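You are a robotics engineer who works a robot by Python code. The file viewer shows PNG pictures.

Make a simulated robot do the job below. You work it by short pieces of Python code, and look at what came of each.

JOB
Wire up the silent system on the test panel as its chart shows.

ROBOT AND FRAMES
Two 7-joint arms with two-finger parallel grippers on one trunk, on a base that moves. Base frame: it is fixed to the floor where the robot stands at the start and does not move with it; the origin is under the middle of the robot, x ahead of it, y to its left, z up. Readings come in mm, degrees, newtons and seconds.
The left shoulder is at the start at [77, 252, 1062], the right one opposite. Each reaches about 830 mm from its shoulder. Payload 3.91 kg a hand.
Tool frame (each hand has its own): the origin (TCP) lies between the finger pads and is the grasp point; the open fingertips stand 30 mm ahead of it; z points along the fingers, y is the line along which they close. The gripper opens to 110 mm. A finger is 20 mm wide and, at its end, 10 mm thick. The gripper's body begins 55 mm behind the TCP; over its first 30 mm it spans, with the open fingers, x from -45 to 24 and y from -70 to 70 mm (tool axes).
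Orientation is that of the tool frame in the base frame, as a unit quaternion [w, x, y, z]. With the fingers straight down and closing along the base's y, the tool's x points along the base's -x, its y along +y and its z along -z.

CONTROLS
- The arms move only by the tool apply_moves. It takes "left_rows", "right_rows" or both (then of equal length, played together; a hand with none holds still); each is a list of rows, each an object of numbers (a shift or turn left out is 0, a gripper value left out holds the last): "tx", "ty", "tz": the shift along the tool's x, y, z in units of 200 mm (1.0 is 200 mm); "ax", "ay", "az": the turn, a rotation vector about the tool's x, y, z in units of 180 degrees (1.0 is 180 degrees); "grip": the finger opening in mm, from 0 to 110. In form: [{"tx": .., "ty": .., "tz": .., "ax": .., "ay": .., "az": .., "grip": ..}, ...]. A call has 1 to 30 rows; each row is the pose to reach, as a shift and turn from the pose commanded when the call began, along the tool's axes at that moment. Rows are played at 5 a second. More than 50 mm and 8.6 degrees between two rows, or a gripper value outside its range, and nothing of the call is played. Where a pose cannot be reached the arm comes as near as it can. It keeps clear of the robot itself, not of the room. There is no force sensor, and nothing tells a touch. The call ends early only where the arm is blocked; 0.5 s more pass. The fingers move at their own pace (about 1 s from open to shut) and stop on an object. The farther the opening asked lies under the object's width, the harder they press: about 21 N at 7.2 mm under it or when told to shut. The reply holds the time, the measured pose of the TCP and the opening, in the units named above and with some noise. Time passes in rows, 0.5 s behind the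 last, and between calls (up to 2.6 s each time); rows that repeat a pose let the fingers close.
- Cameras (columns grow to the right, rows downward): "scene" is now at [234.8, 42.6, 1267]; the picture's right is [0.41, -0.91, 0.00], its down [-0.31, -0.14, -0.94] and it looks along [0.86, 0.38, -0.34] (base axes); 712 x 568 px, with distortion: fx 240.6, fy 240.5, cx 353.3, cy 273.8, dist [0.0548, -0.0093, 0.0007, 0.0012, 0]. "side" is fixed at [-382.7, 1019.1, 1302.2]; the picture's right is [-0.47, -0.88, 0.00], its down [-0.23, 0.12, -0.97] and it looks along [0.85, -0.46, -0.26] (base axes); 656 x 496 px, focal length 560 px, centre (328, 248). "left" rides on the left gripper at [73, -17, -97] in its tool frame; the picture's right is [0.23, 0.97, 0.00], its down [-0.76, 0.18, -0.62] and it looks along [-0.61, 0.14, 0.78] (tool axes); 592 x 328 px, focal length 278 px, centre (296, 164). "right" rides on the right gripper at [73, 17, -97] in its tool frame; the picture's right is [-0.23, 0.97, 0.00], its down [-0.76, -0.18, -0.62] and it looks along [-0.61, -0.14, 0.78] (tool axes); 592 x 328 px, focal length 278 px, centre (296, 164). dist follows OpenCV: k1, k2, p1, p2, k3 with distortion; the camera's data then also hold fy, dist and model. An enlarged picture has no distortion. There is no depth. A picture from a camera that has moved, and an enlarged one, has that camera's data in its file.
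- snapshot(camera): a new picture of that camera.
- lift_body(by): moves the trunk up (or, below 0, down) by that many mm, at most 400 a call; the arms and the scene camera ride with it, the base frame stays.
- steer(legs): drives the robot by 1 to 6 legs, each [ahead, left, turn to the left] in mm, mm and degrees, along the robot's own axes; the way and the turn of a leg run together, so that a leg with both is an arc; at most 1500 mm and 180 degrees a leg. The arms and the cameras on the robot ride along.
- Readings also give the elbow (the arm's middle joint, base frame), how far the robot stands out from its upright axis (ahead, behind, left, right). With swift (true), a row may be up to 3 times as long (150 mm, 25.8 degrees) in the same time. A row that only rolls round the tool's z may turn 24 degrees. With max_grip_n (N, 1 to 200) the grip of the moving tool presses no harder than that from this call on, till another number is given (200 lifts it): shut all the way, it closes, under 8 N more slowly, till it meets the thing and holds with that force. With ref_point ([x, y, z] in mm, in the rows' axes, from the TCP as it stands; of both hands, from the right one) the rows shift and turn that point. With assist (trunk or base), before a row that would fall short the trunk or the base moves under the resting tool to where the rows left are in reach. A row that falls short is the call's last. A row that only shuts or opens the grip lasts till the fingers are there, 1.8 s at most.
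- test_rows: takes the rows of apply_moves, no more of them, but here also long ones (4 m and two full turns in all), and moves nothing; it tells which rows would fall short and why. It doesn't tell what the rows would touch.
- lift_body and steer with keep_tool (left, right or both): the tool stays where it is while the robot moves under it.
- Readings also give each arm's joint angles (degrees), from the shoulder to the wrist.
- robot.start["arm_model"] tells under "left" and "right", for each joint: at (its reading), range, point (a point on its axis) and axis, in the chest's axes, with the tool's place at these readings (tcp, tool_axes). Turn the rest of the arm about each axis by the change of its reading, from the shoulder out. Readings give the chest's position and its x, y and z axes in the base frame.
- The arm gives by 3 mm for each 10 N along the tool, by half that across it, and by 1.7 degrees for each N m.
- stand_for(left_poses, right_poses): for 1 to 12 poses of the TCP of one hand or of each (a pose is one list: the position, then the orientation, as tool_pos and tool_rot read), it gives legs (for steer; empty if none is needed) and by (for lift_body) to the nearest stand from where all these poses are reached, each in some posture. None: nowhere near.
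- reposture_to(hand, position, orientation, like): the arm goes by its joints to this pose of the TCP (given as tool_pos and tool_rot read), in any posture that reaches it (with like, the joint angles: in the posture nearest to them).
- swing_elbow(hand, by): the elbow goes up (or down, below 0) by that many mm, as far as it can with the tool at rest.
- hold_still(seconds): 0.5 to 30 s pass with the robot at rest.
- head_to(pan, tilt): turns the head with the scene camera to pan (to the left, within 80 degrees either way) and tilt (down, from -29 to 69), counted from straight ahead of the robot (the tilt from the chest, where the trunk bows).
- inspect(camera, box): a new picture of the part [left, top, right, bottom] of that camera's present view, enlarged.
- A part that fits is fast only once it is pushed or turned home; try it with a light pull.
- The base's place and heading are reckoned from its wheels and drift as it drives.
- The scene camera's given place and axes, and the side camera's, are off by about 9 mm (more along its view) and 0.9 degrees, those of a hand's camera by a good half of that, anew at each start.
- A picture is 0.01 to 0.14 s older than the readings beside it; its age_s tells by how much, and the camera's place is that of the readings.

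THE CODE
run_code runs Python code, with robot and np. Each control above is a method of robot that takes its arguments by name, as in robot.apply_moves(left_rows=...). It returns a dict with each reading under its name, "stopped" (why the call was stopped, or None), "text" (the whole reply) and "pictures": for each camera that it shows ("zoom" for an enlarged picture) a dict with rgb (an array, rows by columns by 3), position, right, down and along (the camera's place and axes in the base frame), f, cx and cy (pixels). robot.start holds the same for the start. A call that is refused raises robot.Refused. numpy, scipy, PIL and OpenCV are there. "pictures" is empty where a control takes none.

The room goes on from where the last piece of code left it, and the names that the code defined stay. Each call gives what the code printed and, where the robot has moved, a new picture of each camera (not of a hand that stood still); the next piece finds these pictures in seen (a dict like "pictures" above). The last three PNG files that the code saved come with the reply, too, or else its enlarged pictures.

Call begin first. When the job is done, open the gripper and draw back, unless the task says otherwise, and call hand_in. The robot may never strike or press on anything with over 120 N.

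Request:
begin()

```text
The code runs in /workdir/runs/start0.
time_s: 0.0
left_tool_pos: [341.4, 502.4, 1164.3]
left_tool_rot: [0.0, 0.001, 1.0, 0.0]
left_grip_width: 109.9
left_joint angles: [44.7, 114.3, 18.0, 97.5, 120.6, -115.1, 15.7]
left_elbow: [73.8, 550.9, 1211.7]
right_tool_pos: [365.9, 14.1, 1193.1]
right_tool_rot: [0.0, 0.0, 1.0, 0.0]
right_grip_width: 110.2
right_joint angles: [152.1, 5.8, -66.2, 86.6, 121.3, -115.2, 94.4]
right_elbow: [360.2, -258.1, 1240.3]
trunk travel left (down, up): [-325.0, 189.0]
robot x, y, heading: [2.5, -0.1, 0.1]
stands out: [441.0, 311.0, 623.0, 327.0]
chest position: [60.4, 0.1, 1072.0]
chest axes: [[0.8457, 0.0, -0.5337], [0.0, 1.0, 0.0], [0.5337, 0.0, 0.8457]]
head pan, tilt: [23.9, 20.1]
at 0 s; pictures: scene, right, left, side
```

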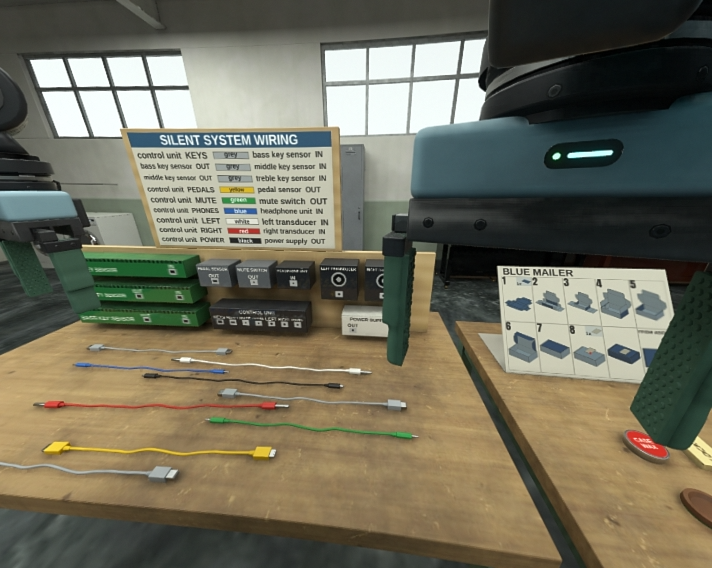

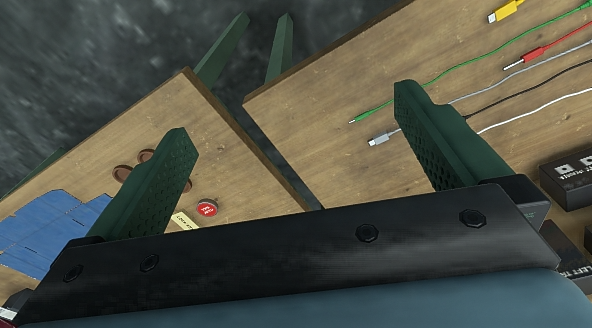

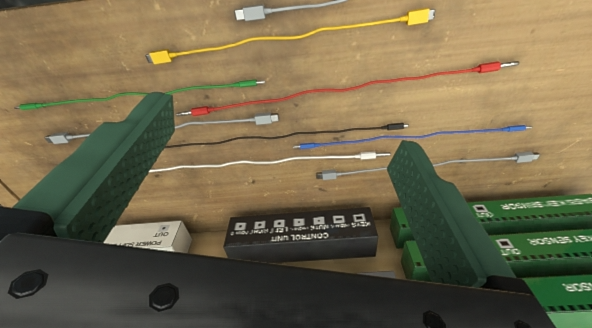

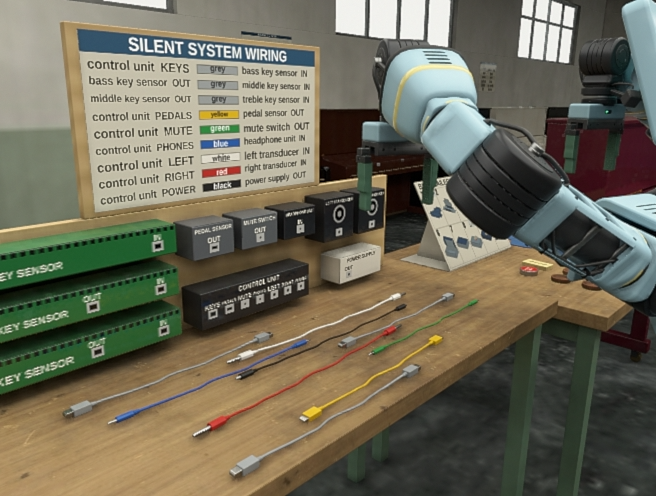

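```python
from PIL import Image
import cv2, json
print(robot.start.keys())
print(robot.start['arm_model'])
for k,v in robot.start['pictures'].items():
    print(k,{a:(b if a!='rgb' else b.shape) for a,b in v.items()})
r=robot.inspect(camera='scene',box=[110,115,350,260])
Image.fromarray(r['pictures']['zoom']['rgb']).save('a.png')
print(r['text'])
print({a:(b if a!='rgb' else b.shape) for a,b in r['pictures']['zoom'].items()})
r=robot.inspect(camera='scene',box=[70,235,250,345])
Image.fromarray(r['pictures']['zoom']['rgb']).save('b.png')
r=robot.inspect(camera='scene',box=[190,235,410,345])
Image.fromarray(r['pictures']['zoom']['rgb']).save('c.png')
```

```text
dict_keys(['stopped', 'text', 'time_s', 'left_tool_pos', 'left_tool_rot', 'left_grip_width', 'left_joint angles', 'left_elbow', 'right_tool_pos', 'right_tool_rot', 'right_grip_width', 'right_joint angles', 'right_elbow', 'trunk travel left (down, up)', 'robot x, y, heading', 'stands out', 'chest position', 'chest axes', 'head pan, tilt', 'pictures', 'arm_model'])
{'left': {'at': [44.71, 114.28, 18.04, 97.46, 120.56, -115.13, 15.67], 'range': [[-66.0, 170.0], [-23.0, 147.0], [-147.0, 147.0], [2.0, 144.0], [-164.0, 164.0], [-115.0, 115.0], [-172.0, 172.0]], 'point': [[20.0, 182.0, 0.0], [20.0, 252.0, 0.0], [-8.9, 343.0, 29.2], [-61.9, 551.6, 123.3], [-18.5, 554.1, 216.4], [88.2, 503.0, 388.6], [117.6, 503.0, 342.1]], 'axis': [[0.0, -1.0, 0.0], [0.7107, 0.0, 0.7035], [0.2892, -0.9116, -0.2922], [0.8298, 0.3909, -0.3982], [-0.5108, 0.2446, -0.8242], [-0.2284, -0.9628, -0.1442], [-0.5335, -0.0002, 0.8458]], 'slides': [False, False, False, False, False, False, False], 'tcp': [189.6, 503.1, 227.9], 'tool_axes': [[-0.8458, 0.0001, -0.5335], [0.0, 1.0, 0.0002], [0.5335, 0.0002, -0.8458]]}, 'right': {'at': [152.1, 5.8, -66.17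, 86.6, 121.32, -115.16, 94.38], 'range': [[-66.0, 170.0], [-23.0, 147.0], [-147.0, 147.0], [2.0, 144.0], [-164.0, 164.0], [-115.0, 115.0], [-172.0, 172.0]], 'point': [[20.0, -182.0, 0.0], [20.0, -252.0, 0.0], [66.5, -262.1, 87.8], [165.5, -258.4, 300.7], [151.9, -174.3, 358.3], [92.3, 14.2, 425.7], [121.6, 14.2, 379.2]], 'axis': [[0.0, -1.0, 0.0], [0.8838, 0.0, -0.4679], [0.4655, -0.1011, 0.8793], [-0.8275, -0.402, 0.3919], [-0.2856, 0.9024, 0.3225], [0.8431, 0.0766, 0.5323], [0.5339, 0.0, -0.8455]], 'slides': [False, False, False, False, False, False, False], 'tcp': [193.7, 14.2, 265.0], 'tool_axes': [[-0.8455, -0.0003, -0.5339], [-0.0002, 1.0, -0.0002], [0.5339, 0.0, -0.8455]]}}
scene {'position': array([ 234.8,   42.6, 1267. ]), 'right': array([ 0.4054, -0.9141,  0.    ]), 'down': array([-0.3135, -0.139 , -0.9394]), 'along': array([ 0.8587,  0.3808, -0.3429]), 'f': 240.6, 'cx': 353.3, 'cy': 273.8, 'fy': 240.5, 'dist': array([ 0.0548, -0.0093,  0.0007,  0.0012,  0.    ]), 'model': 'radial', 'age_s': 0.019, 'rgb': (568, 712, 3)}
right {'position': array([ 291.9,   31. , 1289.1]), 'right': array([ 0.2263,  0.974 , -0.0017]), 'down': array([ 0.7607, -0.1756,  0.6249]), 'along': array([ 0.6085, -0.1427, -0.7807]), 'f': 277.5, 'cx': 296.0, 'cy': 164.0, 'age_s': 0.033, 'rgb': (328, 592, 3)}
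left {'position': array([ 269.8,  486.5, 1262.6]), 'right': array([-2.278e-01,  9.737e-01, -7.000e-04]), 'down': array([0.7615, 0.1786, 0.6232]), 'along': array([ 0.6068,  0.1414, -0.7821]), 'f': 277.5, 'cx': 296.0, 'cy': 164.0, 'age_s': 0.022, 'rgb': (328, 592, 3)}
side {'position': array([-382.7, 1019.1, 1302.2]), 'right': array([-0.4721, -0.8816,  0.    ]), 'down': array([-0.2269,  0.1215, -0.9663]), 'along': array([ 0.8519, -0.4562, -0.2574]), 'f': 559.6, 'cx': 328.0, 'cy': 248.0, 'age_s': 0.039, 'rgb': (496, 656, 3)}
3.09 times; it has an f, cx and cy of its own
{'position': array([ 234.8,   42.6, 1267. ]), 'right': array([ 0.4054, -0.9141,  0.    ]), 'down': array([-0.3135, -0.139 , -0.9394]), 'along': array([ 0.8587,  0.3808, -0.3429]), 'f': 742.9, 'cx': 722.1, 'cy': 546.4, 'age_s': 0.019, 'rgb': (571, 712, 3)}
at 0 s; pictures: a.png, b.png, c.png
```

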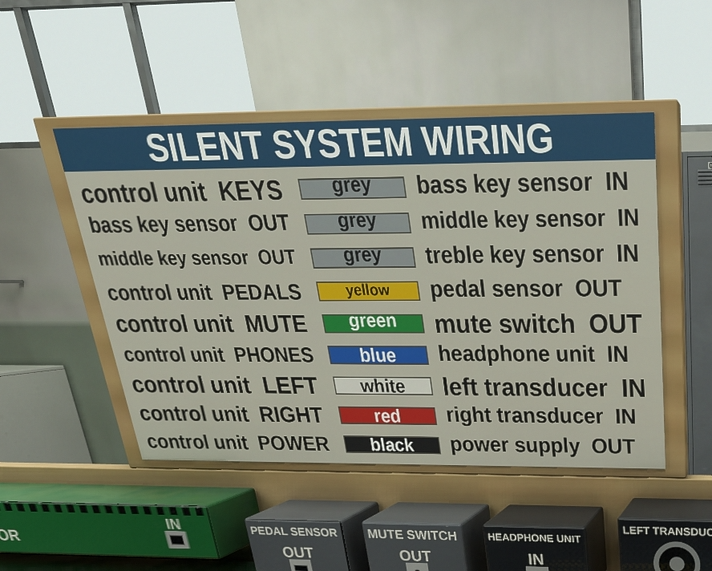

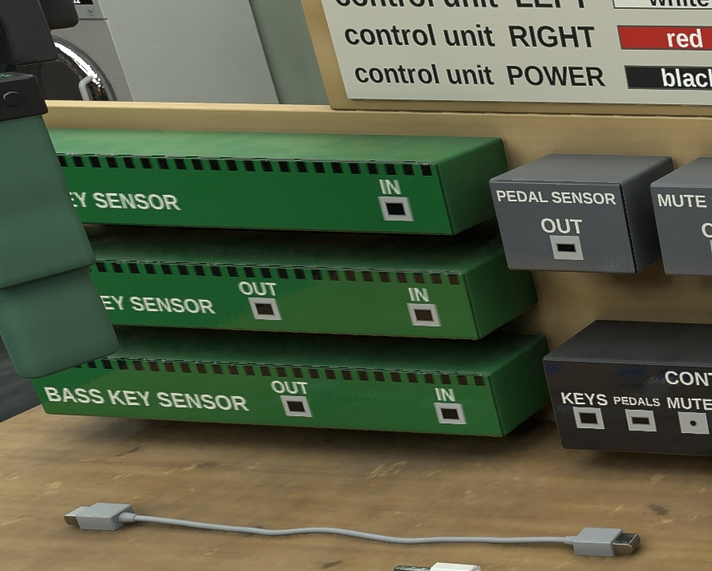

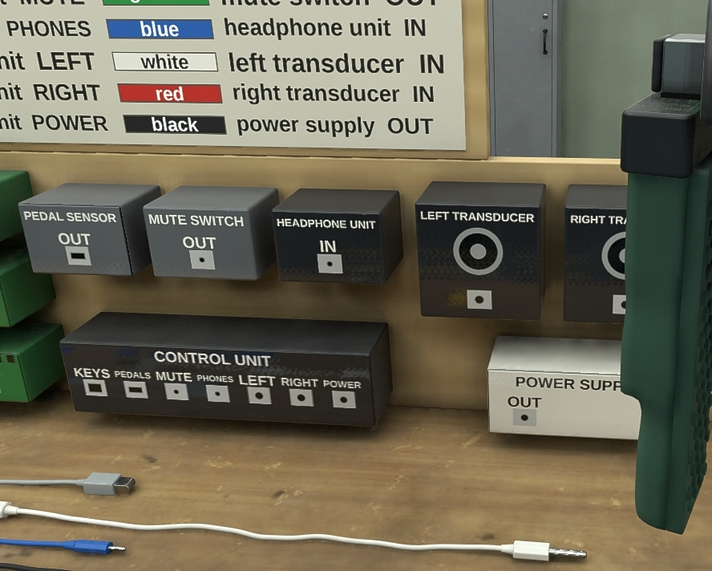

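```python
from scipy.spatial.transform import Rotation as Rot
np.set_printoptions(precision=2,suppress=True,linewidth=160)
def ray(p,u,v):
    if 'dist' in p and p.get('dist') is not None:
        K=np.array([[p['f'],0,p['cx']],[0,p.get('fy',p['f']),p['cy']],[0,0,1]])
        x,y=cv2.undistortPoints(np.array([[[u,v]]],float),K,np.array(p['dist'],float))[0,0]
    else:
        x=(u-p['cx'])/p['f'];y=(v-p['cy'])/p['f']
    d=np.array(p['along'])+x*np.array(p['right'])+y*np.array(p['down'])
    return np.array(p['position'],float),d/np.linalg.norm(d)
def proj(p,X):
    X=np.array(X,float)-p['position']
    c=np.stack([X@p['right'],X@p['down'],X@p['along']],-1)
    if 'dist' in p and p.get('dist') is not None:
        K=np.array([[p['f'],0,p['cx']],[0,p.get('fy',p['f']),p['cy']],[0,0,1]])
        o=cv2.projectPoints(c.reshape(-1,3),np.zeros(3),np.zeros(3),K,np.array(p['dist'],float))[0]
        return o.reshape(c.shape[:-1]+(2,))
    return np.stack([p['cx']+p['f']*c[...,0]/c[...,2],p['cy']+p['f']*c[...,1]/c[...,2]],-1)
def tri(rays):
    A=np.zeros((3,3));b=np.zeros(3)
    for o,d in rays:
        M=np.eye(3)-np.outer(d,d);A+=M;b+=M@o
    X=np.linalg.solve(A,b)
    return X,[float(np.linalg.norm(np.cross(X-o,d))) for o,d in rays]
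def onz(p,u,v,z):
    o,d=ray(p,u,v);return o+d*(z-o[2])/d[2]
def save(p,name,s=1):
    im=Image.fromarray(p['rgb'] if isinstance(p,dict) else p)
    if s!=1: im=im.resize((int(im.width*s),int(im.height*s)),Image.LANCZOS)
    im.save(name)
def zoom(cam,box,name=None):
    p=robot.inspect(camera=cam,box=[int(round(x)) for x in box])['pictures']['zoom']
    if name: save(p,name)
    return p
S0=robot.start['pictures']
for nm,a,b,c in [('yellowL',(55,448),(421,17),(312,414)),('yellowR',(264,453),(160,58),(437,340)),('redL',(52,405),(490,68),(216,422)),('greenR',(404,435),(30,106),(471,303)),('grey1R',(160,472),(251,14),(411,371)),('grey3L',(96,347),(524,158),(80,410)),
   ('KEYS',(219,322),(358,218),(213,313)),('POWER',(298,324),(241,227),(301,286)),('PSU',(353,330),(164,229),(349,274))]:
    X,e=tri([ray(S0['scene'],*a),ray(S0['left'],*b),ray(S0['side'],*c)])
    print(nm,X,np.round(e,1))
z1=zoom('side',[0,180,400,400],'a.png')
z2=zoom('side',[40,320,280,490],'b.png')
z3=zoom('left',[296,0,592,200],'c.png')
```

```text
yellowL [314.15 673.11 820.26] [8.6 7.4 5.7]
yellowR [453.4  312.34 818.6 ] [4.5 2.7 2.7]
redL [355.31 813.54 822.78] [11.5  8.1  7.9]
greenR [589.73  91.49 817.7 ] [7.1 7.3 6.8]
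grey1R [361.88 444.49 822.03] [2.  2.6 3.8]
grey3L [495.14 993.13 821.63] [12.1  9.6  6.1]
KEYS [687.68 716.08 865.22] [12.4  6.3  7.5]
POWER [774.92 474.8  863.31] [9.3 7.4 4.1]
PSU [830.62 306.95 853.82] [10.7  8.3  3. ]
at 0 s; pictures: a.png, b.png, c.png
```

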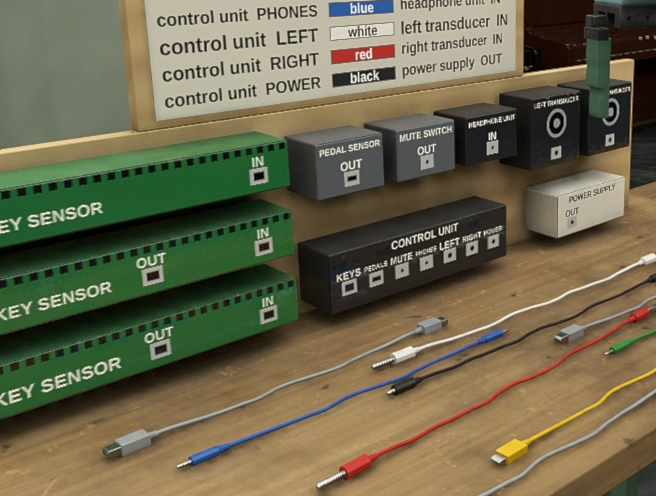

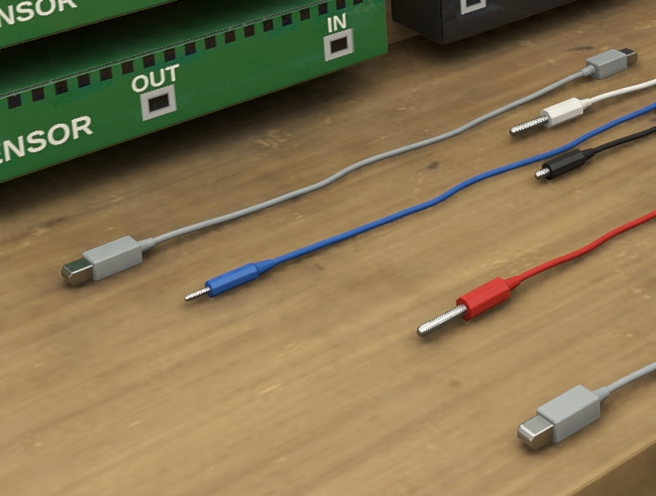

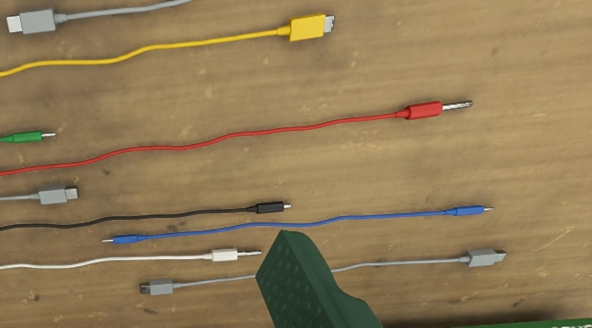

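```python
import time
for nm,cam,uv in [('front L','scene',(0,497)),('front M','scene',(280,530)),('front R','scene',(558,563)),('right back','scene',(433,335)),('tab2 back','scene',(458,321)),('tab2 f','scene',(600,566)),
  ('corner R','right',(244,100)),('edge','right',(410,0)),('tab2 corner','right',(189,68)),('tab2 e','right',(0,205)),('edgeL','left',(0,22)),('edgeL2','left',(125,0)),('sidec','side',(557,294)),('side e','side',(255,495))]:
    print(nm,onz(S0[cam],*uv,812))
r=robot.head_to(pan=45,tilt=50)
print(r['text'])
```

```text
front L [248.88 639.69 812.  ]
front M [383.34 220.45 812.  ]
front R [ 505.18 -119.7   812.  ]
right back [951.45  78.92 812.  ]
tab2 back [1077.64    9.18  812.  ]
tab2 f [ 524.29 -166.16  812.  ]
corner R [ 493.5  -115.93  812.  ]
edge [396.34 180.76 812.  ]
tab2 corner [ 415.5  -188.11  812.  ]
tab2 e [ 625.12 -808.16  812.  ]
edgeL [458.24  81.62 812.  ]
edgeL2 [386.23 265.44 812.  ]
sidec [ 548.79 -155.32  812.  ]
side e [200.27 812.98 812.  ]
time_s: 1.0
left_tool_pos: [341.4, 502.4, 1164.3]
left_tool_rot: [0.0, 0.001, 1.0, 0.0]
left_grip_width: 109.9
left_joint angles: [44.7, 114.3, 18.0, 97.5, 120.6, -115.1, 15.7]
left_elbow: [73.8, 550.9, 1211.7]
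right_tool_pos: [365.9, 14.1, 1193.1]
right_tool_rot: [0.0, 0.0, 1.0, 0.0]
right_grip_width: 110.2
right_joint angles: [152.1, 5.8, -66.2, 86.6, 121.3, -115.2, 94.4]
right_elbow: [360.2, -258.1, 1240.3]
trunk travel left (down, up): [-325.0, 189.0]
robot x, y, heading: [2.5, -0.1, 0.1]
stands out: [441.0, 311.0, 623.0, 327.0]
chest position: [60.4, 0.1, 1072.0]
chest axes: [[0.8457, 0.0, -0.5336], [0.0, 1.0, 0.0], [0.5336, 0.0, 0.8457]]
head pan, tilt: [25.0, 21.7]
cut short: leg 1
at 1 s; pictures: scene, side
```

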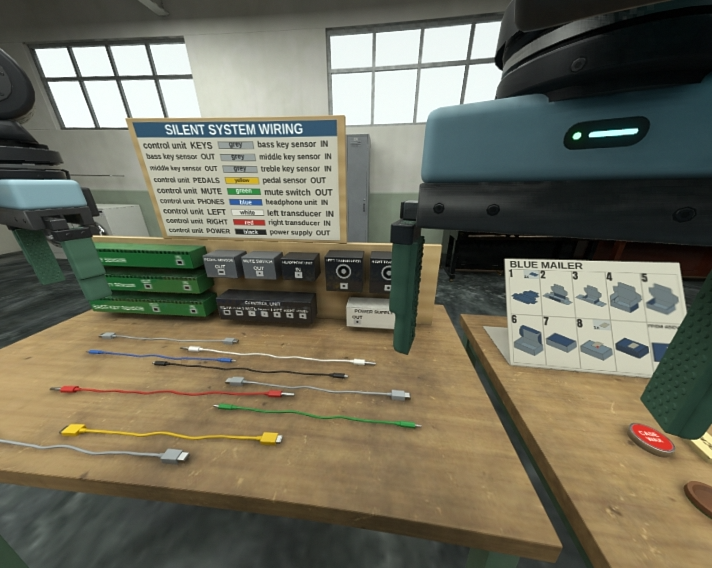

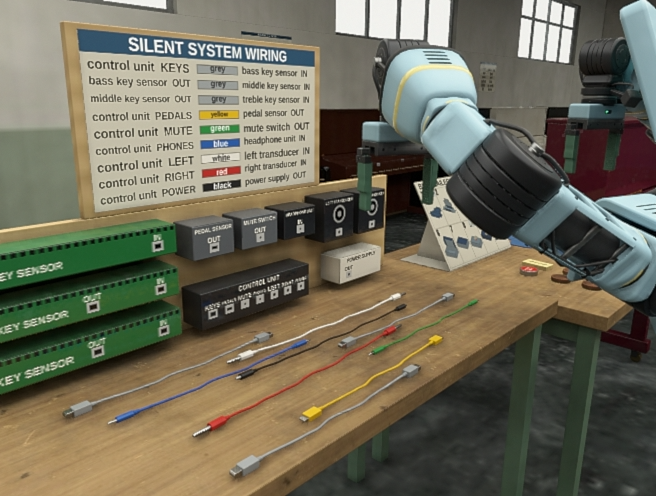

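```python
from scipy.optimize import least_squares
AM=robot.start['arm_model']
ST=dict(r)
def upd(r):
    for k,v in r.items():
        if k not in('pictures',): ST[k]=v
    return r
def q2R(q): return Rot.from_quat([q[1],q[2],q[3],q[0]]).as_matrix()
def R2q(R):
    q=Rot.from_matrix(R).as_quat();return [float(q[3]),float(q[0]),float(q[1]),float(q[2])]
def Rz(a): return Rot.from_euler('z',a,degrees=True).as_matrix()
def rv(v): return Rot.from_rotvec(v).as_matrix()
def rod(a,t):
    K=np.array([[0,-a[2],a[1]],[a[2],0,-a[0]],[-a[1],a[0],0]]);return np.eye(3)+np.sin(t)*K+(1-np.cos(t))*K@K
AMn={h:dict(at=np.array(AM[h]['at']),rg=np.array(AM[h]['range']),pt=np.array(AM[h]['point']),ax=np.array(AM[h]['axis'])/np.linalg.norm(AM[h]['axis'],axis=1)[:,None],tcp=np.array(AM[h]['tcp']),R=Rot.from_matrix(np.array(AM[h]['tool_axes']).T).as_matrix()) for h in AM}
def chest(st=None):
    st=st or ST
    return np.array(st['chest position']),np.array(st['chest axes']).T
def fk(h,q,ch=None,full=False):
    m=AMn[h];cp,cR=ch or chest()
    R=cR.copy();t=cp.copy();pts=[];axs=[]
    for i in range(7):
        pts.append(R@m['pt'][i]+t);axs.append(R@m['ax'][i])
        Ri=rod(m['ax'][i],np.radians(q[i]-m['at'][i]))
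        t=t+R@(m['pt'][i]-Ri@m['pt'][i]);R=R@Ri
    if full: return R@m['tcp']+t,R@m['R'],np.array(pts),np.array(axs)
    return R@m['tcp']+t,R@m['R']
def ik(h,p,R,q0,ch=None,it=60,center=0.0):
    m=AMn[h];q=np.array(q0,float);lo=m['rg'][:,0]+2;hi=m['rg'][:,1]-2;mid=(lo+hi)/2
    for k in range(it):
        P,RR,pts,axs=fk(h,q,ch,True)
        e=np.r_[(p-P)/300,Rot.from_matrix(R@RR.T).as_rotvec()]
        if np.linalg.norm(e)<1e-4 and center==0: break
        J=np.r_[np.cross(axs,P-pts).T/300,axs.T]
        Jp=J.T@np.linalg.inv(J@J.T+1e-3*np.eye(6))
        dq=Jp@e
        if center and k<it-8:
            x=(q-mid)/(hi-lo)*2
            dq+=(np.eye(7)-Jp@J)@(-center*x**3)
        n=np.abs(dq).max()
        if n>0.3:dq*=0.3/n
        q=np.clip(q+np.degrees(dq),lo,hi)
    P,RR=fk(h,q,ch)
    return q,np.linalg.norm(P-p),np.degrees(np.linalg.norm(Rot.from_matrix(R@RR.T).as_rotvec()))
def handR(yaw,tilt=45,roll=0):
    t=np.radians(tilt)
    z=np.array([np.sin(t),0,-np.cos(t)]);x=np.array([np.cos(t),0,np.sin(t)]);y=np.cross(z,x)
    return Rz(yaw)@rod(np.array([1.,0,0]),np.radians(roll))@np.c_[x,y,z]
def sols(h,p,R,ch=None,n=30,seed=0):
    rng=np.random.default_rng(seed);m=AMn[h];out=[]
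    for i in range(n):
        q0=rng.uniform(m['rg'][:,0],m['rg'][:,1])
        q,ep,er=ik(h,np.array(p,float),R,q0,ch,it=70,center=0.3)
        if ep<1 and er<0.5 and not any(np.abs(q-o).max()<15 for o in out): out.append(q)
    return out
for h in ('left','right'):
    print(h,fk(h,ST[h+'_joint angles'])[0],ST[h+'_tool_pos'])
    s=1 if h=='left' else -1
    for q in sols(h,[520,s*300,1020],handR(0)):
        print(q.round(0),fk(h,q,full=True)[2][3])
```

```text
left [ 342.37  502.99 1163.33] [341.4, 502.4, 1164.3]
[ 114.   67.  -61.  130. -118.   86.   59.] [ 232.44  547.95 1052.69]
[ 115.   67.  -62.  130.   62.  -85. -121.] [ 231.62  548.43 1054.77]
[   6.  122.   34.  130.   70.  -54. -106.] [ 184.88  524.61 1222.07]
[   3.  120.   39.  130. -110.   56.   73.] [ 187.98  530.72 1208.96]
right [ 365.76   14.16 1192.62] [365.9, 14.1, 1193.1]
[ 114.   67.  -61.  130. -118.   86.   59.] [ 232.21 -547.81 1052.71]
[ 115.   67.  -62.  130.   62.  -85. -121.] [ 231.49 -548.24 1054.82]
[   6.  122.   34.  130.   70.  -54. -106.] [ 184.75 -524.38 1222.08]
[   3.  120.   39.  130. -110.   56.   73.] [ 187.76 -530.53 1208.96]
at 1 s; pictures: none, as the robot has not moved
```

```python
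CMD={}
def meas(h,st=None):
    st=st or ST
    return np.array(st[h+'_tool_pos'],float),q2R(st[h+'_tool_rot'])
def repost(h,p,R,like=None):
    kw=dict(hand=h,position=[float(x) for x in p],orientation=R2q(R))
    if like is not None: kw['like']=[float(x) for x in like]
    r=upd(robot.reposture_to(**kw));CMD[h]=(np.array(p,float),R.copy())
    if r['stopped']: print('STOP',r['stopped'])
    return r
r=repost('right',[520,-260,1080],handR(0),[114,67,-61,130,62,-85,-121]);print(r['text'])
r=repost('left',[520,300,1080],handR(0),[114,67,-61,130,62,-85,-121]);print(r['text'])
```

```text
time_s: 6.3
left_tool_pos: [341.4, 502.3, 1164.5]
left_tool_rot: [0.0, 0.001, 1.0, 0.0]
left_grip_width: 109.9
left_joint angles: [44.8, 115.0, 18.4, 96.7, 121.1, -115.4, 15.3]
left_elbow: [74.9, 550.3, 1208.2]
right_tool_pos: [520.1, -260.4, 1080.4]
right_tool_rot: [-0.002, 0.924, 0.001, 0.382]
right_grip_width: 110.2
right_joint angles: [122.9, 56.4, -58.2, 125.6, 67.1, -97.2, -119.0]
right_elbow: [282.6, -515.0, 1074.8]
trunk travel left (down, up): [-325.0, 189.0]
robot x, y, heading: [2.5, -0.1, 0.1]
stands out: [549.0, 313.0, 621.0, 589.0]
chest position: [61.2, 0.2, 1067.5]
chest axes: [[0.8426, 0.0, -0.5385], [0.0, 1.0, 0.0], [0.5385, 0.0, 0.8426]]
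head pan, tilt: [25.0, 21.7]
time_s: 10.0
left_tool_pos: [519.7, 298.6, 1079.9]
left_tool_rot: [-0.001, 0.924, -0.003, 0.383]
left_grip_width: 109.9
left_joint angles: [121.3, 62.6, -55.7, 124.9, 69.1, -94.2, -125.0]
left_elbow: [251.6, 535.5, 1063.5]
right_tool_pos: [520.5, -259.3, 1080.3]
right_tool_rot: [-0.001, 0.924, 0.0, 0.383]
right_grip_width: 110.2
right_joint angles: [124.5, 56.6, -59.4, 125.5, 67.7, -96.8, -118.7]
right_elbow: [282.6, -515.9, 1073.3]
trunk travel left (down, up): [-319.0, 195.0]
robot x, y, heading: [2.5, -0.1, 0.1]
stands out: [549.0, 313.0, 611.0, 590.0]
chest position: [60.8, -0.4, 1064.5]
chest axes: [[0.8407, 0.0001, -0.5415], [0.0, 1.0, 0.0001], [0.5415, -0.0001, 0.8407]]
head pan, tilt: [25.0, 21.7]
at 10 s; pictures: scene, right, left, side
```

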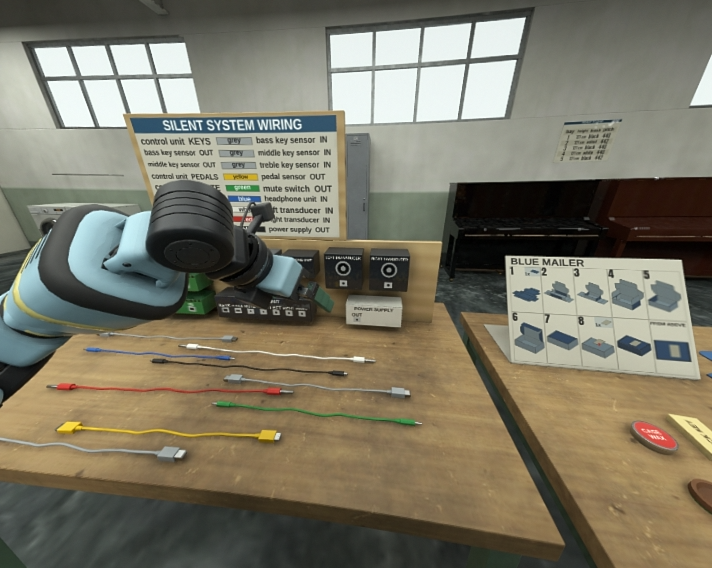

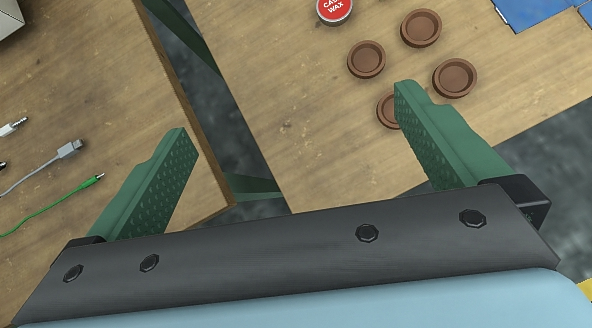

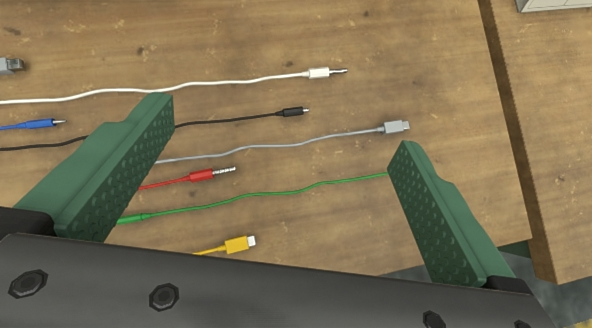

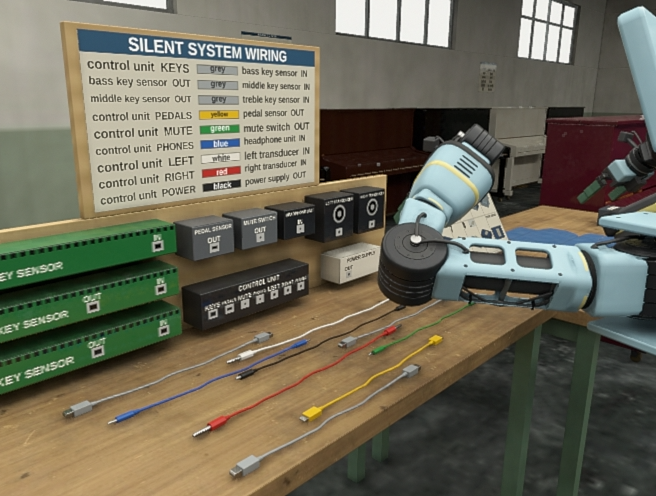

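```python
r=upd(robot.steer(legs=[[0,0,19],[0,350,0]]));print(r['text'])
r=upd(robot.head_to(pan=0,tilt=35));print(r['text'][-300:])
```

```text
time_s: 14.6
left_tool_pos: [281.3, 784.7, 1079.2]
left_tool_rot: [-0.061, 0.912, 0.147, 0.378]
left_grip_width: 109.9
left_joint angles: [121.2, 62.7, -55.6, 124.8, 69.2, -94.2, -124.9]
left_elbow: [-46.2, 925.6, 1065.5]
right_tool_pos: [460.9, 255.2, 1081.2]
right_tool_rot: [-0.063, 0.911, 0.15, 0.378]
right_grip_width: 110.2
right_joint angles: [124.5, 56.6, -59.4, 125.5, 67.7, -96.8, -118.7]
right_elbow: [317.4, -63.8, 1077.0]
trunk travel left (down, up): [-315.0, 199.0]
robot x, y, heading: [-116.0, 332.8, 18.2]
stands out: [548.0, 313.0, 612.0, 589.0]
chest position: [-57.5, 355.1, 1063.8]
chest axes: [[0.7971, 0.2673, -0.5415], [-0.318, 0.9481, -0.0002], [0.5133, 0.1724, 0.8407]]
head pan, tilt: [25.0, 21.7]
63.8, 1077.0]
trunk travel left (down, up): [-315.0, 199.0]
robot x, y, heading: [-116.0, 332.6, 18.2]
stands out: [548.0, 313.0, 612.0, 590.0]
chest position: [-57.3, 354.8, 1063.8]
chest axes: [[0.7971, 0.2674, -0.5415], [-0.3181, 0.9481, 0.0], [0.5133, 0.1722, 0.8407]]
head pan, tilt: [0.0, 35.0]
at 16 s; pictures: scene, right, left, side
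```

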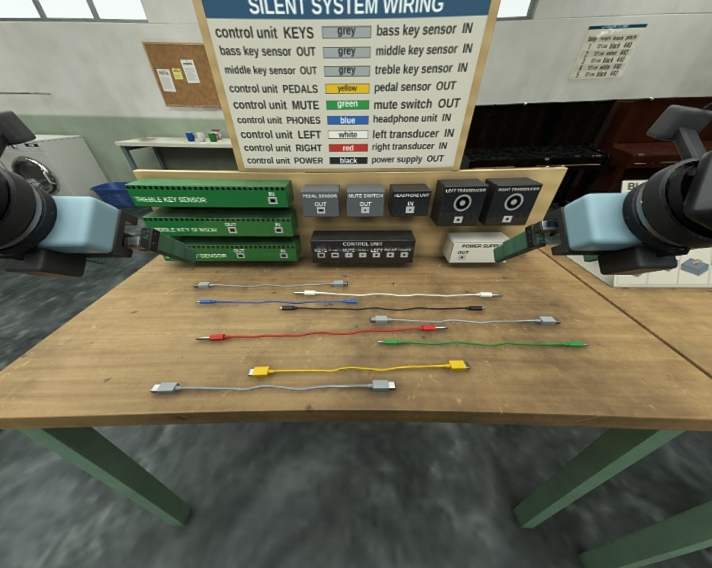

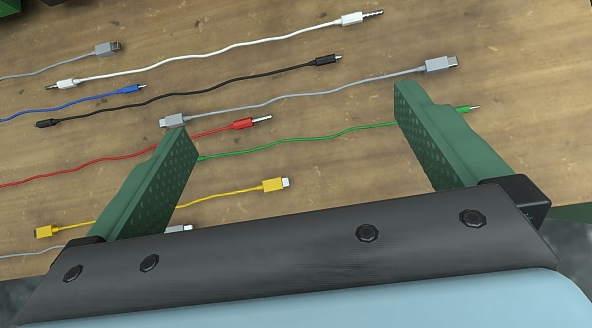

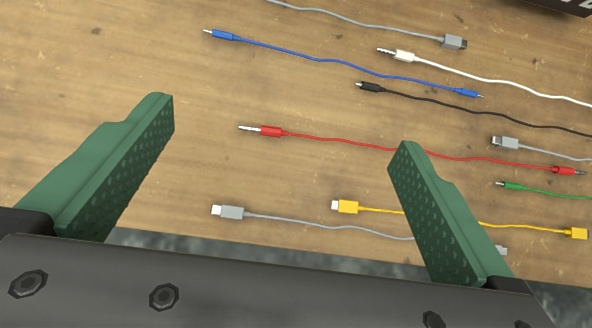

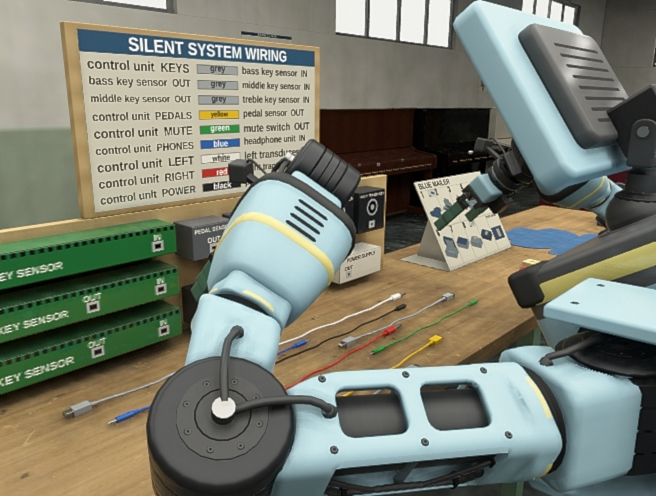

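```python
PSI=18.5
RW=Rz(PSI)
def W(p): return np.array(p,float)@RW      # base->work
def B(p): return RW@np.array(p,float)
sc=seen['scene']
def onx(p,u,v,x):
    o,d=ray(p,u,v);o=W(o);d=W(d);return o+d*(x-o[0])/d[0]
sock0=dict(TIN=(272,200),MOUT=(230,231),MIN=(277,231),BOUT=(240,254),BIN=(282,255),PED=(321,210),MSW=(365,210),HP=(410,211),LT=(459,220),RT=(505,221),KEYS=(321,255),POWER=(406,256),PSU=(466,258))
for k,uv in sock0.items(): print(k,onx(sc,*uv,880))
plug0=dict(g1L=(168,387),g1R=(380,385),yL=(260,371),yR=(457,365),gnL=(390,343),gnR=(574,345),rL=(218,337),rR=(429,328),g2L=(381,320),g2R=(547,320),kL=(290,308),kR=(475,308),bL=(206,301),bR=(350,301),wL=(310,292),wR=(486,294),g3L=(204,285),g3R=(338,283))
for k,uv in plug0.items(): print(k,W(onz(sc,*uv,818)))
for uv in [(0,418),(350,411),(700,418),(150,261),(560,270)]: print(W(onz(sc,*uv,812)))
print(W([*ST['robot x, y, heading'][:2],0]))
z=zoom('scene',[480,80,712,320],'a.png')
print(ST['right_tool_pos'],proj(z,ST['right_tool_pos']),proj(z,seen['right']['position']))
z=zoom('scene',[140,355,290,405],'b.png')
z=zoom('scene',[360,345,490,405],'c.png')
```

```text
TIN [ 880.    572.07 1020.26]
MOUT [880.   709.18 929.86]
MIN [880.   575.59 930.78]
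BOUT [880.   701.73 853.73]
BIN [880.   575.08 850.55]
PED [880.   443.76 993.69]
MSW [880.   322.92 993.76]
HP [880.  199.4 990.4]
LT [880.    60.05 963.34]
RT [880.   -65.77 959.  ]
KEYS [880.   455.   850.74]
POWER [880.   191.87 847.04]
PSU [880.     7.41 839.4 ]
g1L [479.83 680.04 818.  ]
g1R [478.83 307.3  818.  ]
yL [507.21 530.33 818.  ]
yR [520.6  156.22 818.  ]
gnL [570.84 277.57 818.  ]
gnR [572.45 -95.23 818.  ]
rL [588.98 645.62 818.  ]
rR [613.1  184.93 818.  ]
g2L [636.84 290.16 818.  ]
g2R [641.57 -87.74 818.  ]
kL [677.68 511.8  818.  ]
kR [679.21  56.44 818.  ]
bL [705.26 728.78 818.  ]
bR [703.33 363.47 818.  ]
wL [739.82 471.66 818.  ]
wR [732.97   6.15 818.  ]
g3L [771.66 767.09 818.  ]
g3R [779.83 398.35 818.  ]
[438.96 912.23 812.  ]
[437.78 360.54 812.  ]
[ 440.16 -188.62  812.  ]
[ 905.29 1001.91  812.  ]
[ 854.43 -263.91  812.  ]
[ -4.47 352.22   0.  ]
[461.0, 254.8, 1081.1] [336.91 385.92] [554.74 143.8 ]
at 16 s; pictures: a.png, b.png, c.png
```

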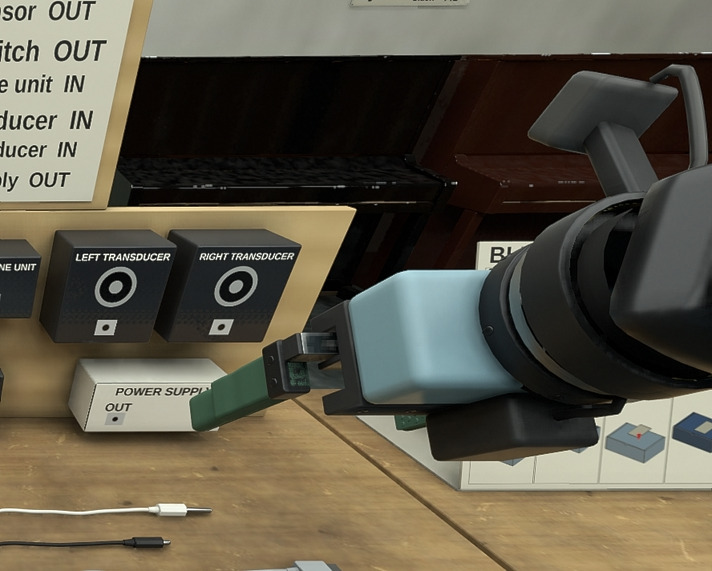

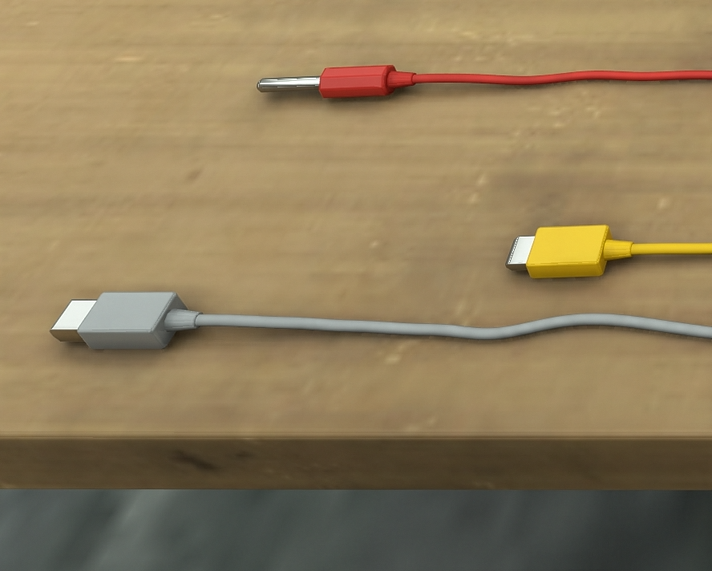

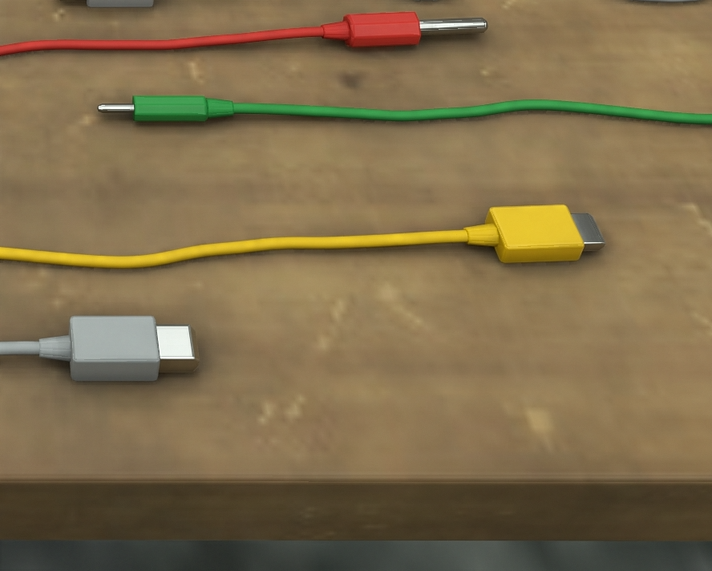

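```python
def HR(yaw,tilt=45,roll=0): return handR(PSI+yaw,tilt,roll)
def margin(h,q):
    rg=AMn[h]['rg'];return float(np.min(np.minimum(q-rg[:,0],rg[:,1]-q)))
cp,cR=chest()
qa=np.array([114,67,-61,130,62,-85,-121.]);qb=np.array([114,67,-61,130,-118,85,59.])
def best(h,p,R,ch,seeds):
    o=[]
    for s in seeds:
        q,ep,er=ik(h,p,R,s,ch,it=60,center=0.3)
        if ep<1 and er<.5:o.append((margin(h,q),q))
    return max(o,key=lambda t:t[0]) if o else None
for adv in (120,):
    ch=(cp+B([adv,0,0]),cR)
    for h in('left','right'):
        print('adv',adv,h)
        for k,uv in plug0.items():
            if k not in ('g1L','g1R','gnR','gnL','g3L','g3R','wR','kL'):continue
            p=onz(sc,*uv,835);R=HR(90 if k[-1]=='L' else -90)
            S=sols(h,p,R,ch,n=10)
            S=[q for q in S if q[5]<0]
            print(k,[(q.round(0).astype(int).tolist(),int(fk(h,q,ch,True)[2][3][2])) for q in S[:2]])
        for k,uv in sock0.items():
            if k not in('TIN','BOUT','KEYS','POWER','PSU','RT','MSW'):continue
            p=B(onx(sc,*uv,880)+[-40,0,15]);R=HR(0)
            S=sols(h,p,R,ch,n=10)
            S=[q for q in S if q[5]<0]
            print(k,[(q.round(0).astype(int).tolist(),int(fk(h,q,ch,True)[2][3][2])) for q in S[:2]])
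```

```text
adv 120 left
g1L [([134, 43, -121, 136, 81, -113, 2], 1088)]
g1R []
gnL []
gnR []
kL []
wR []
g3L [([81, -4, 8, 69, -56, -104, -114], 855)]
g3R []
TIN [([125, 34, -74, 81, 57, -76, -134], 1074)]
BOUT [([108, 49, -76, 82, 53, -54, -140], 1000), ([-34, 140, 41, 82, 70, -27, -117], 1139)]
MSW [([127, -2, -79, 57, 49, -78, -121], 1082), ([115, -7, -55, 57, 26, -86, -132], 1026)]
RT []
KEYS [([112, 20, -82, 78, 40, -69, -116], 994)]
POWER []
PSU []
adv 120 right
g1L []
g1R []
gnL []
gnR [([55, -6, 13, 119, -61, -111, -139], 757), ([-22, 135, 27, 119, 75, -88, -23], 1173)]
kL []
wR [([75, -10, 3, 81, -61, -111, -115], 829)]
g3L []
g3R []
TIN []
BOUT []
MSW [([126, 9, -79, 68, 50, -78, -121], 1078)]
RT [([115, 53, -67, 76, 65, -63, -157], 1034), ([-28, 130, 52, 76, 90, -39, -150], 1148)]
KEYS [([113, -16, -79, 40, 34, -67, -118], 1003)]
POWER [([110, 29, -81, 82, 41, -66, -120], 992)]
PSU [([107, 49, -77, 82, 52, -53, -139], 995), ([-35, 141, 39, 82, 67, -26, -114], 1135)]
at 16 s; pictures: none, as the robot has not moved
```

```python
for adv in (120,):
    ch=(cp+B([adv,0,0]),cR)
    for h in('left','right'):
        print('adv',adv,h)
        for k,uv in plug0.items():
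            if k not in ('g1L','g1R','gnR','gnL','g3L','g3R','wR','kL'):continue
            p=onz(sc,*uv,835);R=HR(90 if k[-1]=='L' else -90)
            S=sols(h,p,R,ch,n=14)
            S=[q for q in S if q[5]>0]
            print(k,[(q.round(0).astype(int).tolist(),int(fk(h,q,ch,True)[2][3][2])) for q in S[:3]])
        for k,uv in sock0.items():
            if k not in('TIN','BOUT','KEYS','POWER','PSU','RT','MSW'):continue
            p=B(onx(sc,*uv,880)+[-40,0,15]);R=HR(0)
            S=sols(h,p,R,ch,n=14)
            S=[q for q in S if q[5]>0]
            print(k,[(q.round(0).astype(int).tolist(),int(fk(h,q,ch,True)[2][3][2])) for q in S[:3]])
```

```text
adv 120 left
g1L []
g1R [([91, 29, -75, 129, -116, 60, 4], 899)]
gnL []
gnR []
kL [([131, 7, -117, 80, -93, 108, 159], 1086)]
wR []
g3L [([123, 33, -106, 69, -120, 102, 126], 1045)]
g3R [([105, 22, -72, 64, -72, 65, -58], 965)]
TIN [([127, 34, -76, 81, -122, 75, 47], 1081)]
BOUT [([106, 49, -73, 82, -128, 56, 39], 992), ([-35, 139, 44, 82, -111, 29, 61], 1131)]
MSW [([134, -1, -93, 57, -118, 71, 64], 1117)]
RT []
KEYS [([117, 21, -91, 78, -136, 65, 68], 1022)]
POWER []
PSU []
adv 120 right
g1L [([106, -16, -90, 84, -115, 48, 13], 964)]
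g1R [([130, -5, -110, 103, -75, 112, -163], 1081)]
gnL [([-38, 139, 51, 120, -54, 20, -47], 1122), ([91, 47, -67, 120, -90, 58, -28], 933)]
gnR [([-22, 135, 27, 119, -105, 88, 157], 1172)]
kL [([106, 6, -81, 76, -88, 52, -29], 963)]
wR [([125, 31, -109, 81, -115, 108, 138], 1055)]
g3L []
g3R []
TIN []
BOUT []
MSW [([133, 10, -90, 68, -121, 73, 64], 1111)]
RT [([112, 52, -62, 76, -118, 65, 22], 1024), ([127, -18, 87, 76, 126, 72, -63], 1080), ([-22, 134, 40, 76, -82, 33, 29], 1175)]
KEYS [([121, -16, -101, 40, -125, 60, 69], 1038)]
POWER [([114, 29, -86, 82, -137, 64, 63], 1008), ([77, -21, 10, 82, 159, 79, -7], 850)]
PSU [([104, 48, -72, 82, -129, 54, 40], 985), ([-37, 139, 44, 82, -114, 28, 63], 1123)]
at 16 s; pictures: none, as the robot has not moved
```

```python
for h,y in (('left',650),('right',60)):
    p=B([560,y,1080]);R=HR(0)
    q,ep,er=ik(h,p,R,qb,center=0.3);print(q,ep,er)
    try:
        r=repost(h,p,R,q);print(ST[h+'_joint angles'],W(ST[h+'_tool_pos']),ST['time_s'])
    except robot.Refused as e: print(h,e)
```

```text
[ 126.81   59.04  -64.63  116.44 -112.59   89.11   52.93] 2.2737367544323206e-13 4.128519828593827e-14
[133.4, 60.6, -73.7, 116.8, -110.9, 84.8, 54.6] [ 558.97  649.18 1080.1 ] 21.4
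[ 126.4    58.96  -64.93  116.51 -112.97   88.85   53.22] 4.721768995590352e-13 5.234951972328689e-14
[138.0, 60.5, -75.9, 115.8, -108.4, 85.0, 54.4] [ 560.33   59.79 1079.9 ] 27.4
at 27 s; pictures: scene, right, left, side
```

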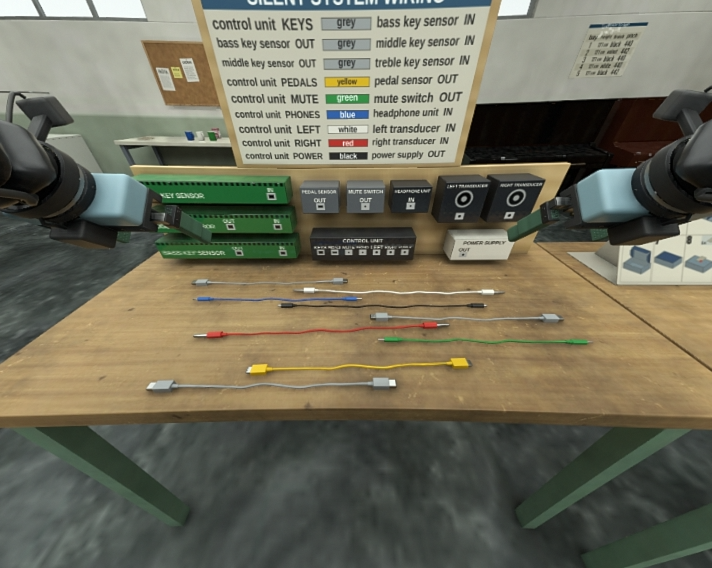

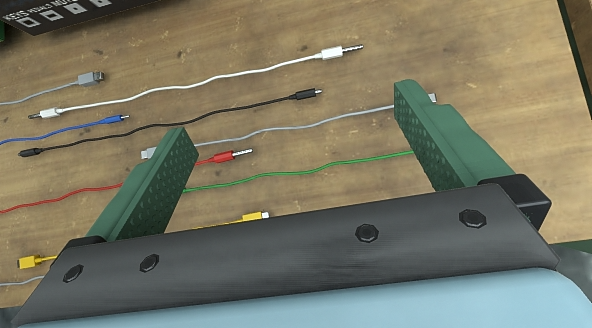

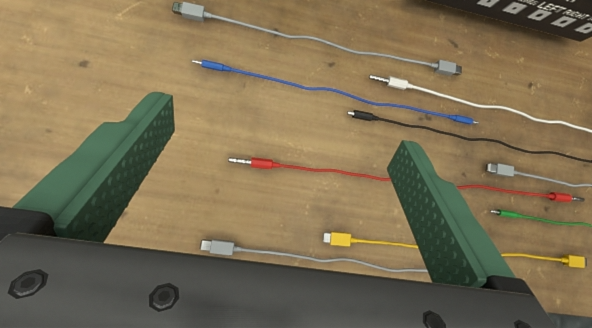

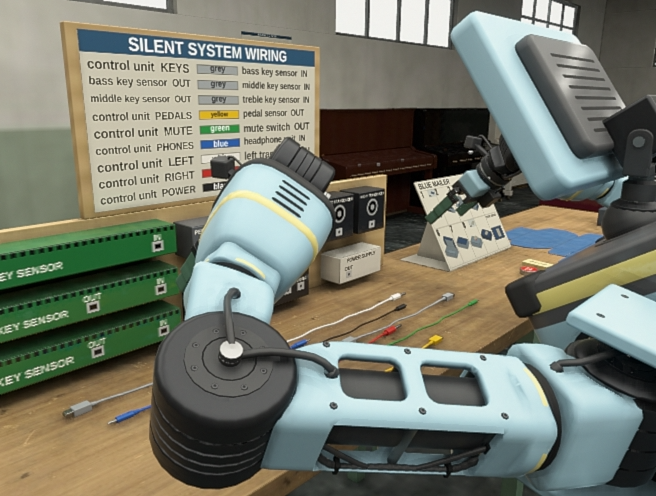

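```python
def sync():
    for h in('left','right'): CMD[h]=meas(h)
def rows_for(h,wps,step=40,astep=7.5,grip=None):
    p0,R0=CMD[h];rows=[];poses=[];pa,Ra=p0,R0
    for p,R in wps:
        p=np.array(p,float);w=Rot.from_matrix(Ra.T@R).as_rotvec()
        n=max(1,int(np.ceil(max(np.linalg.norm(p-pa)/step,np.degrees(np.linalg.norm(w))/astep)-1e-9)))
        for i in range(1,n+1): poses.append((pa+(p-pa)*i/n,Ra@rv(w*i/n)))
        pa,Ra=p,R
    return poses
def mkrows(h,poses,grip=None):
    p0,R0=CMD[h];rows=[]
    for p,R in poses:
        t=R0.T@(p-p0)/200;a=Rot.from_matrix(R0.T@R).as_rotvec()/np.pi
        d=dict(tx=t[0],ty=t[1],tz=t[2],ax=a[0],ay=a[1],az=a[2]);d={k:float(v) for k,v in d.items()}
        if grip is not None:d['grip']=float(grip)
        rows.append(d)
    return rows
LAST={}
def play(h,poses,grip=None,test=False,**kw):
    for i in range(0,len(poses),20):
        ch=poses[i:i+20];rows=mkrows(h,ch,grip)
        if test:
            t=robot.test_rows(**{h+'_rows':rows});print('test:',t['text'][:400])
        r=upd(robot.apply_moves(**{h+'_rows':rows},**kw));LAST['r']=r
        if r['stopped'] or 'short' in r['text'] or 'blocked' in r['text']:
            print('!!',r['stopped'],'|',r['text'].split('head pan')[-1]);CMD[h]=meas(h);raise RuntimeError('move stopped')
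        CMD[h]=(ch[-1][0].copy(),ch[-1][1].copy())
    return r
def go(h,p,R=None,grip=None,step=40,astep=7.5,via=(),**kw):
    if R is None:R=CMD[h][1]
    return play(h,rows_for(h,list(via)+[(p,R)],step,astep),grip,**kw)
def dev(h):
    p,R=meas(h);pc,Rc=CMD[h]
    return W(p-pc),W(np.degrees(Rot.from_matrix(R@Rc.T).as_rotvec()))
def state(h):
    d,a=dev(h)
    print(h,'W',W(ST[h+'_tool_pos']).round(1),'dev',d.round(1),a.round(2),'g',ST[h+'_grip_width'],'q',np.round(ST[h+'_joint angles']).astype(int),'elb',W(ST[h+'_elbow']).round(0),'chest z',ST['chest position'][2],'t',ST['time_s'])
r=upd(robot.lift_body(by=50));print(r['text'])
r=upd(robot.steer(legs=[[120,0,0]]));print(r['text'])
sync()
```

```text
time_s: 29.2
left_tool_pos: [322.8, 793.6, 1110.9]
left_tool_rot: [-0.062, 0.912, 0.146, 0.379]
left_grip_width: 109.9
left_joint angles: [128.1, 56.8, -61.0, 113.8, -111.0, 93.0, 50.7]
left_elbow: [-12.6, 913.1, 1089.0]
right_tool_pos: [511.7, 233.9, 1110.2]
right_tool_rot: [-0.064, 0.91, 0.15, 0.381]
right_grip_width: 110.2
right_joint angles: [129.2, 57.4, -62.5, 114.0, -110.7, 91.9, 51.3]
right_elbow: [309.4, -69.1, 1089.8]
right hand out of reach, approached as far as the arm can: row 1
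trunk travel left (down, up): [-317.0, 197.0]
robot x, y, heading: [-116.0, 332.6, 18.2]
stands out: [591.0, 313.0, 593.0, 594.0]
chest position: [-57.8, 354.6, 1065.9]
chest axes: [[0.7978, 0.2677, -0.5403], [-0.3181, 0.9481, 0.0], [0.5122, 0.1719, 0.8415]]
head pan, tilt: [0.0, 35.0]
time_s: 30.8
left_tool_pos: [437.9, 831.3, 1110.2]
left_tool_rot: [-0.062, 0.912, 0.146, 0.378]
left_grip_width: 109.9
left_joint angles: [128.1, 56.8, -61.0, 113.8, -111.0, 93.0, 50.7]
left_elbow: [100.2, 954.6, 1085.1]
right_tool_pos: [625.8, 271.6, 1110.3]
right_tool_rot: [-0.064, 0.91, 0.149, 0.381]
right_grip_width: 110.2
right_joint angles: [129.2, 57.4, -62.5, 113.9, -110.7, 91.9, 51.3]
right_elbow: [423.4, -28.8, 1091.7]
trunk travel left (down, up): [-317.0, 197.0]
robot x, y, heading: [-5.9, 378.3, 18.6]
stands out: [592.0, 312.0, 593.0, 594.0]
chest position: [55.1, 393.9, 1065.2]
chest axes: [[0.7975, 0.2672, -0.541], [-0.3177, 0.9482, 0.0], [0.513, 0.1719, 0.841]]
head pan, tilt: [0.0, 35.0]
at 31 s; pictures: scene, right, left, side
```

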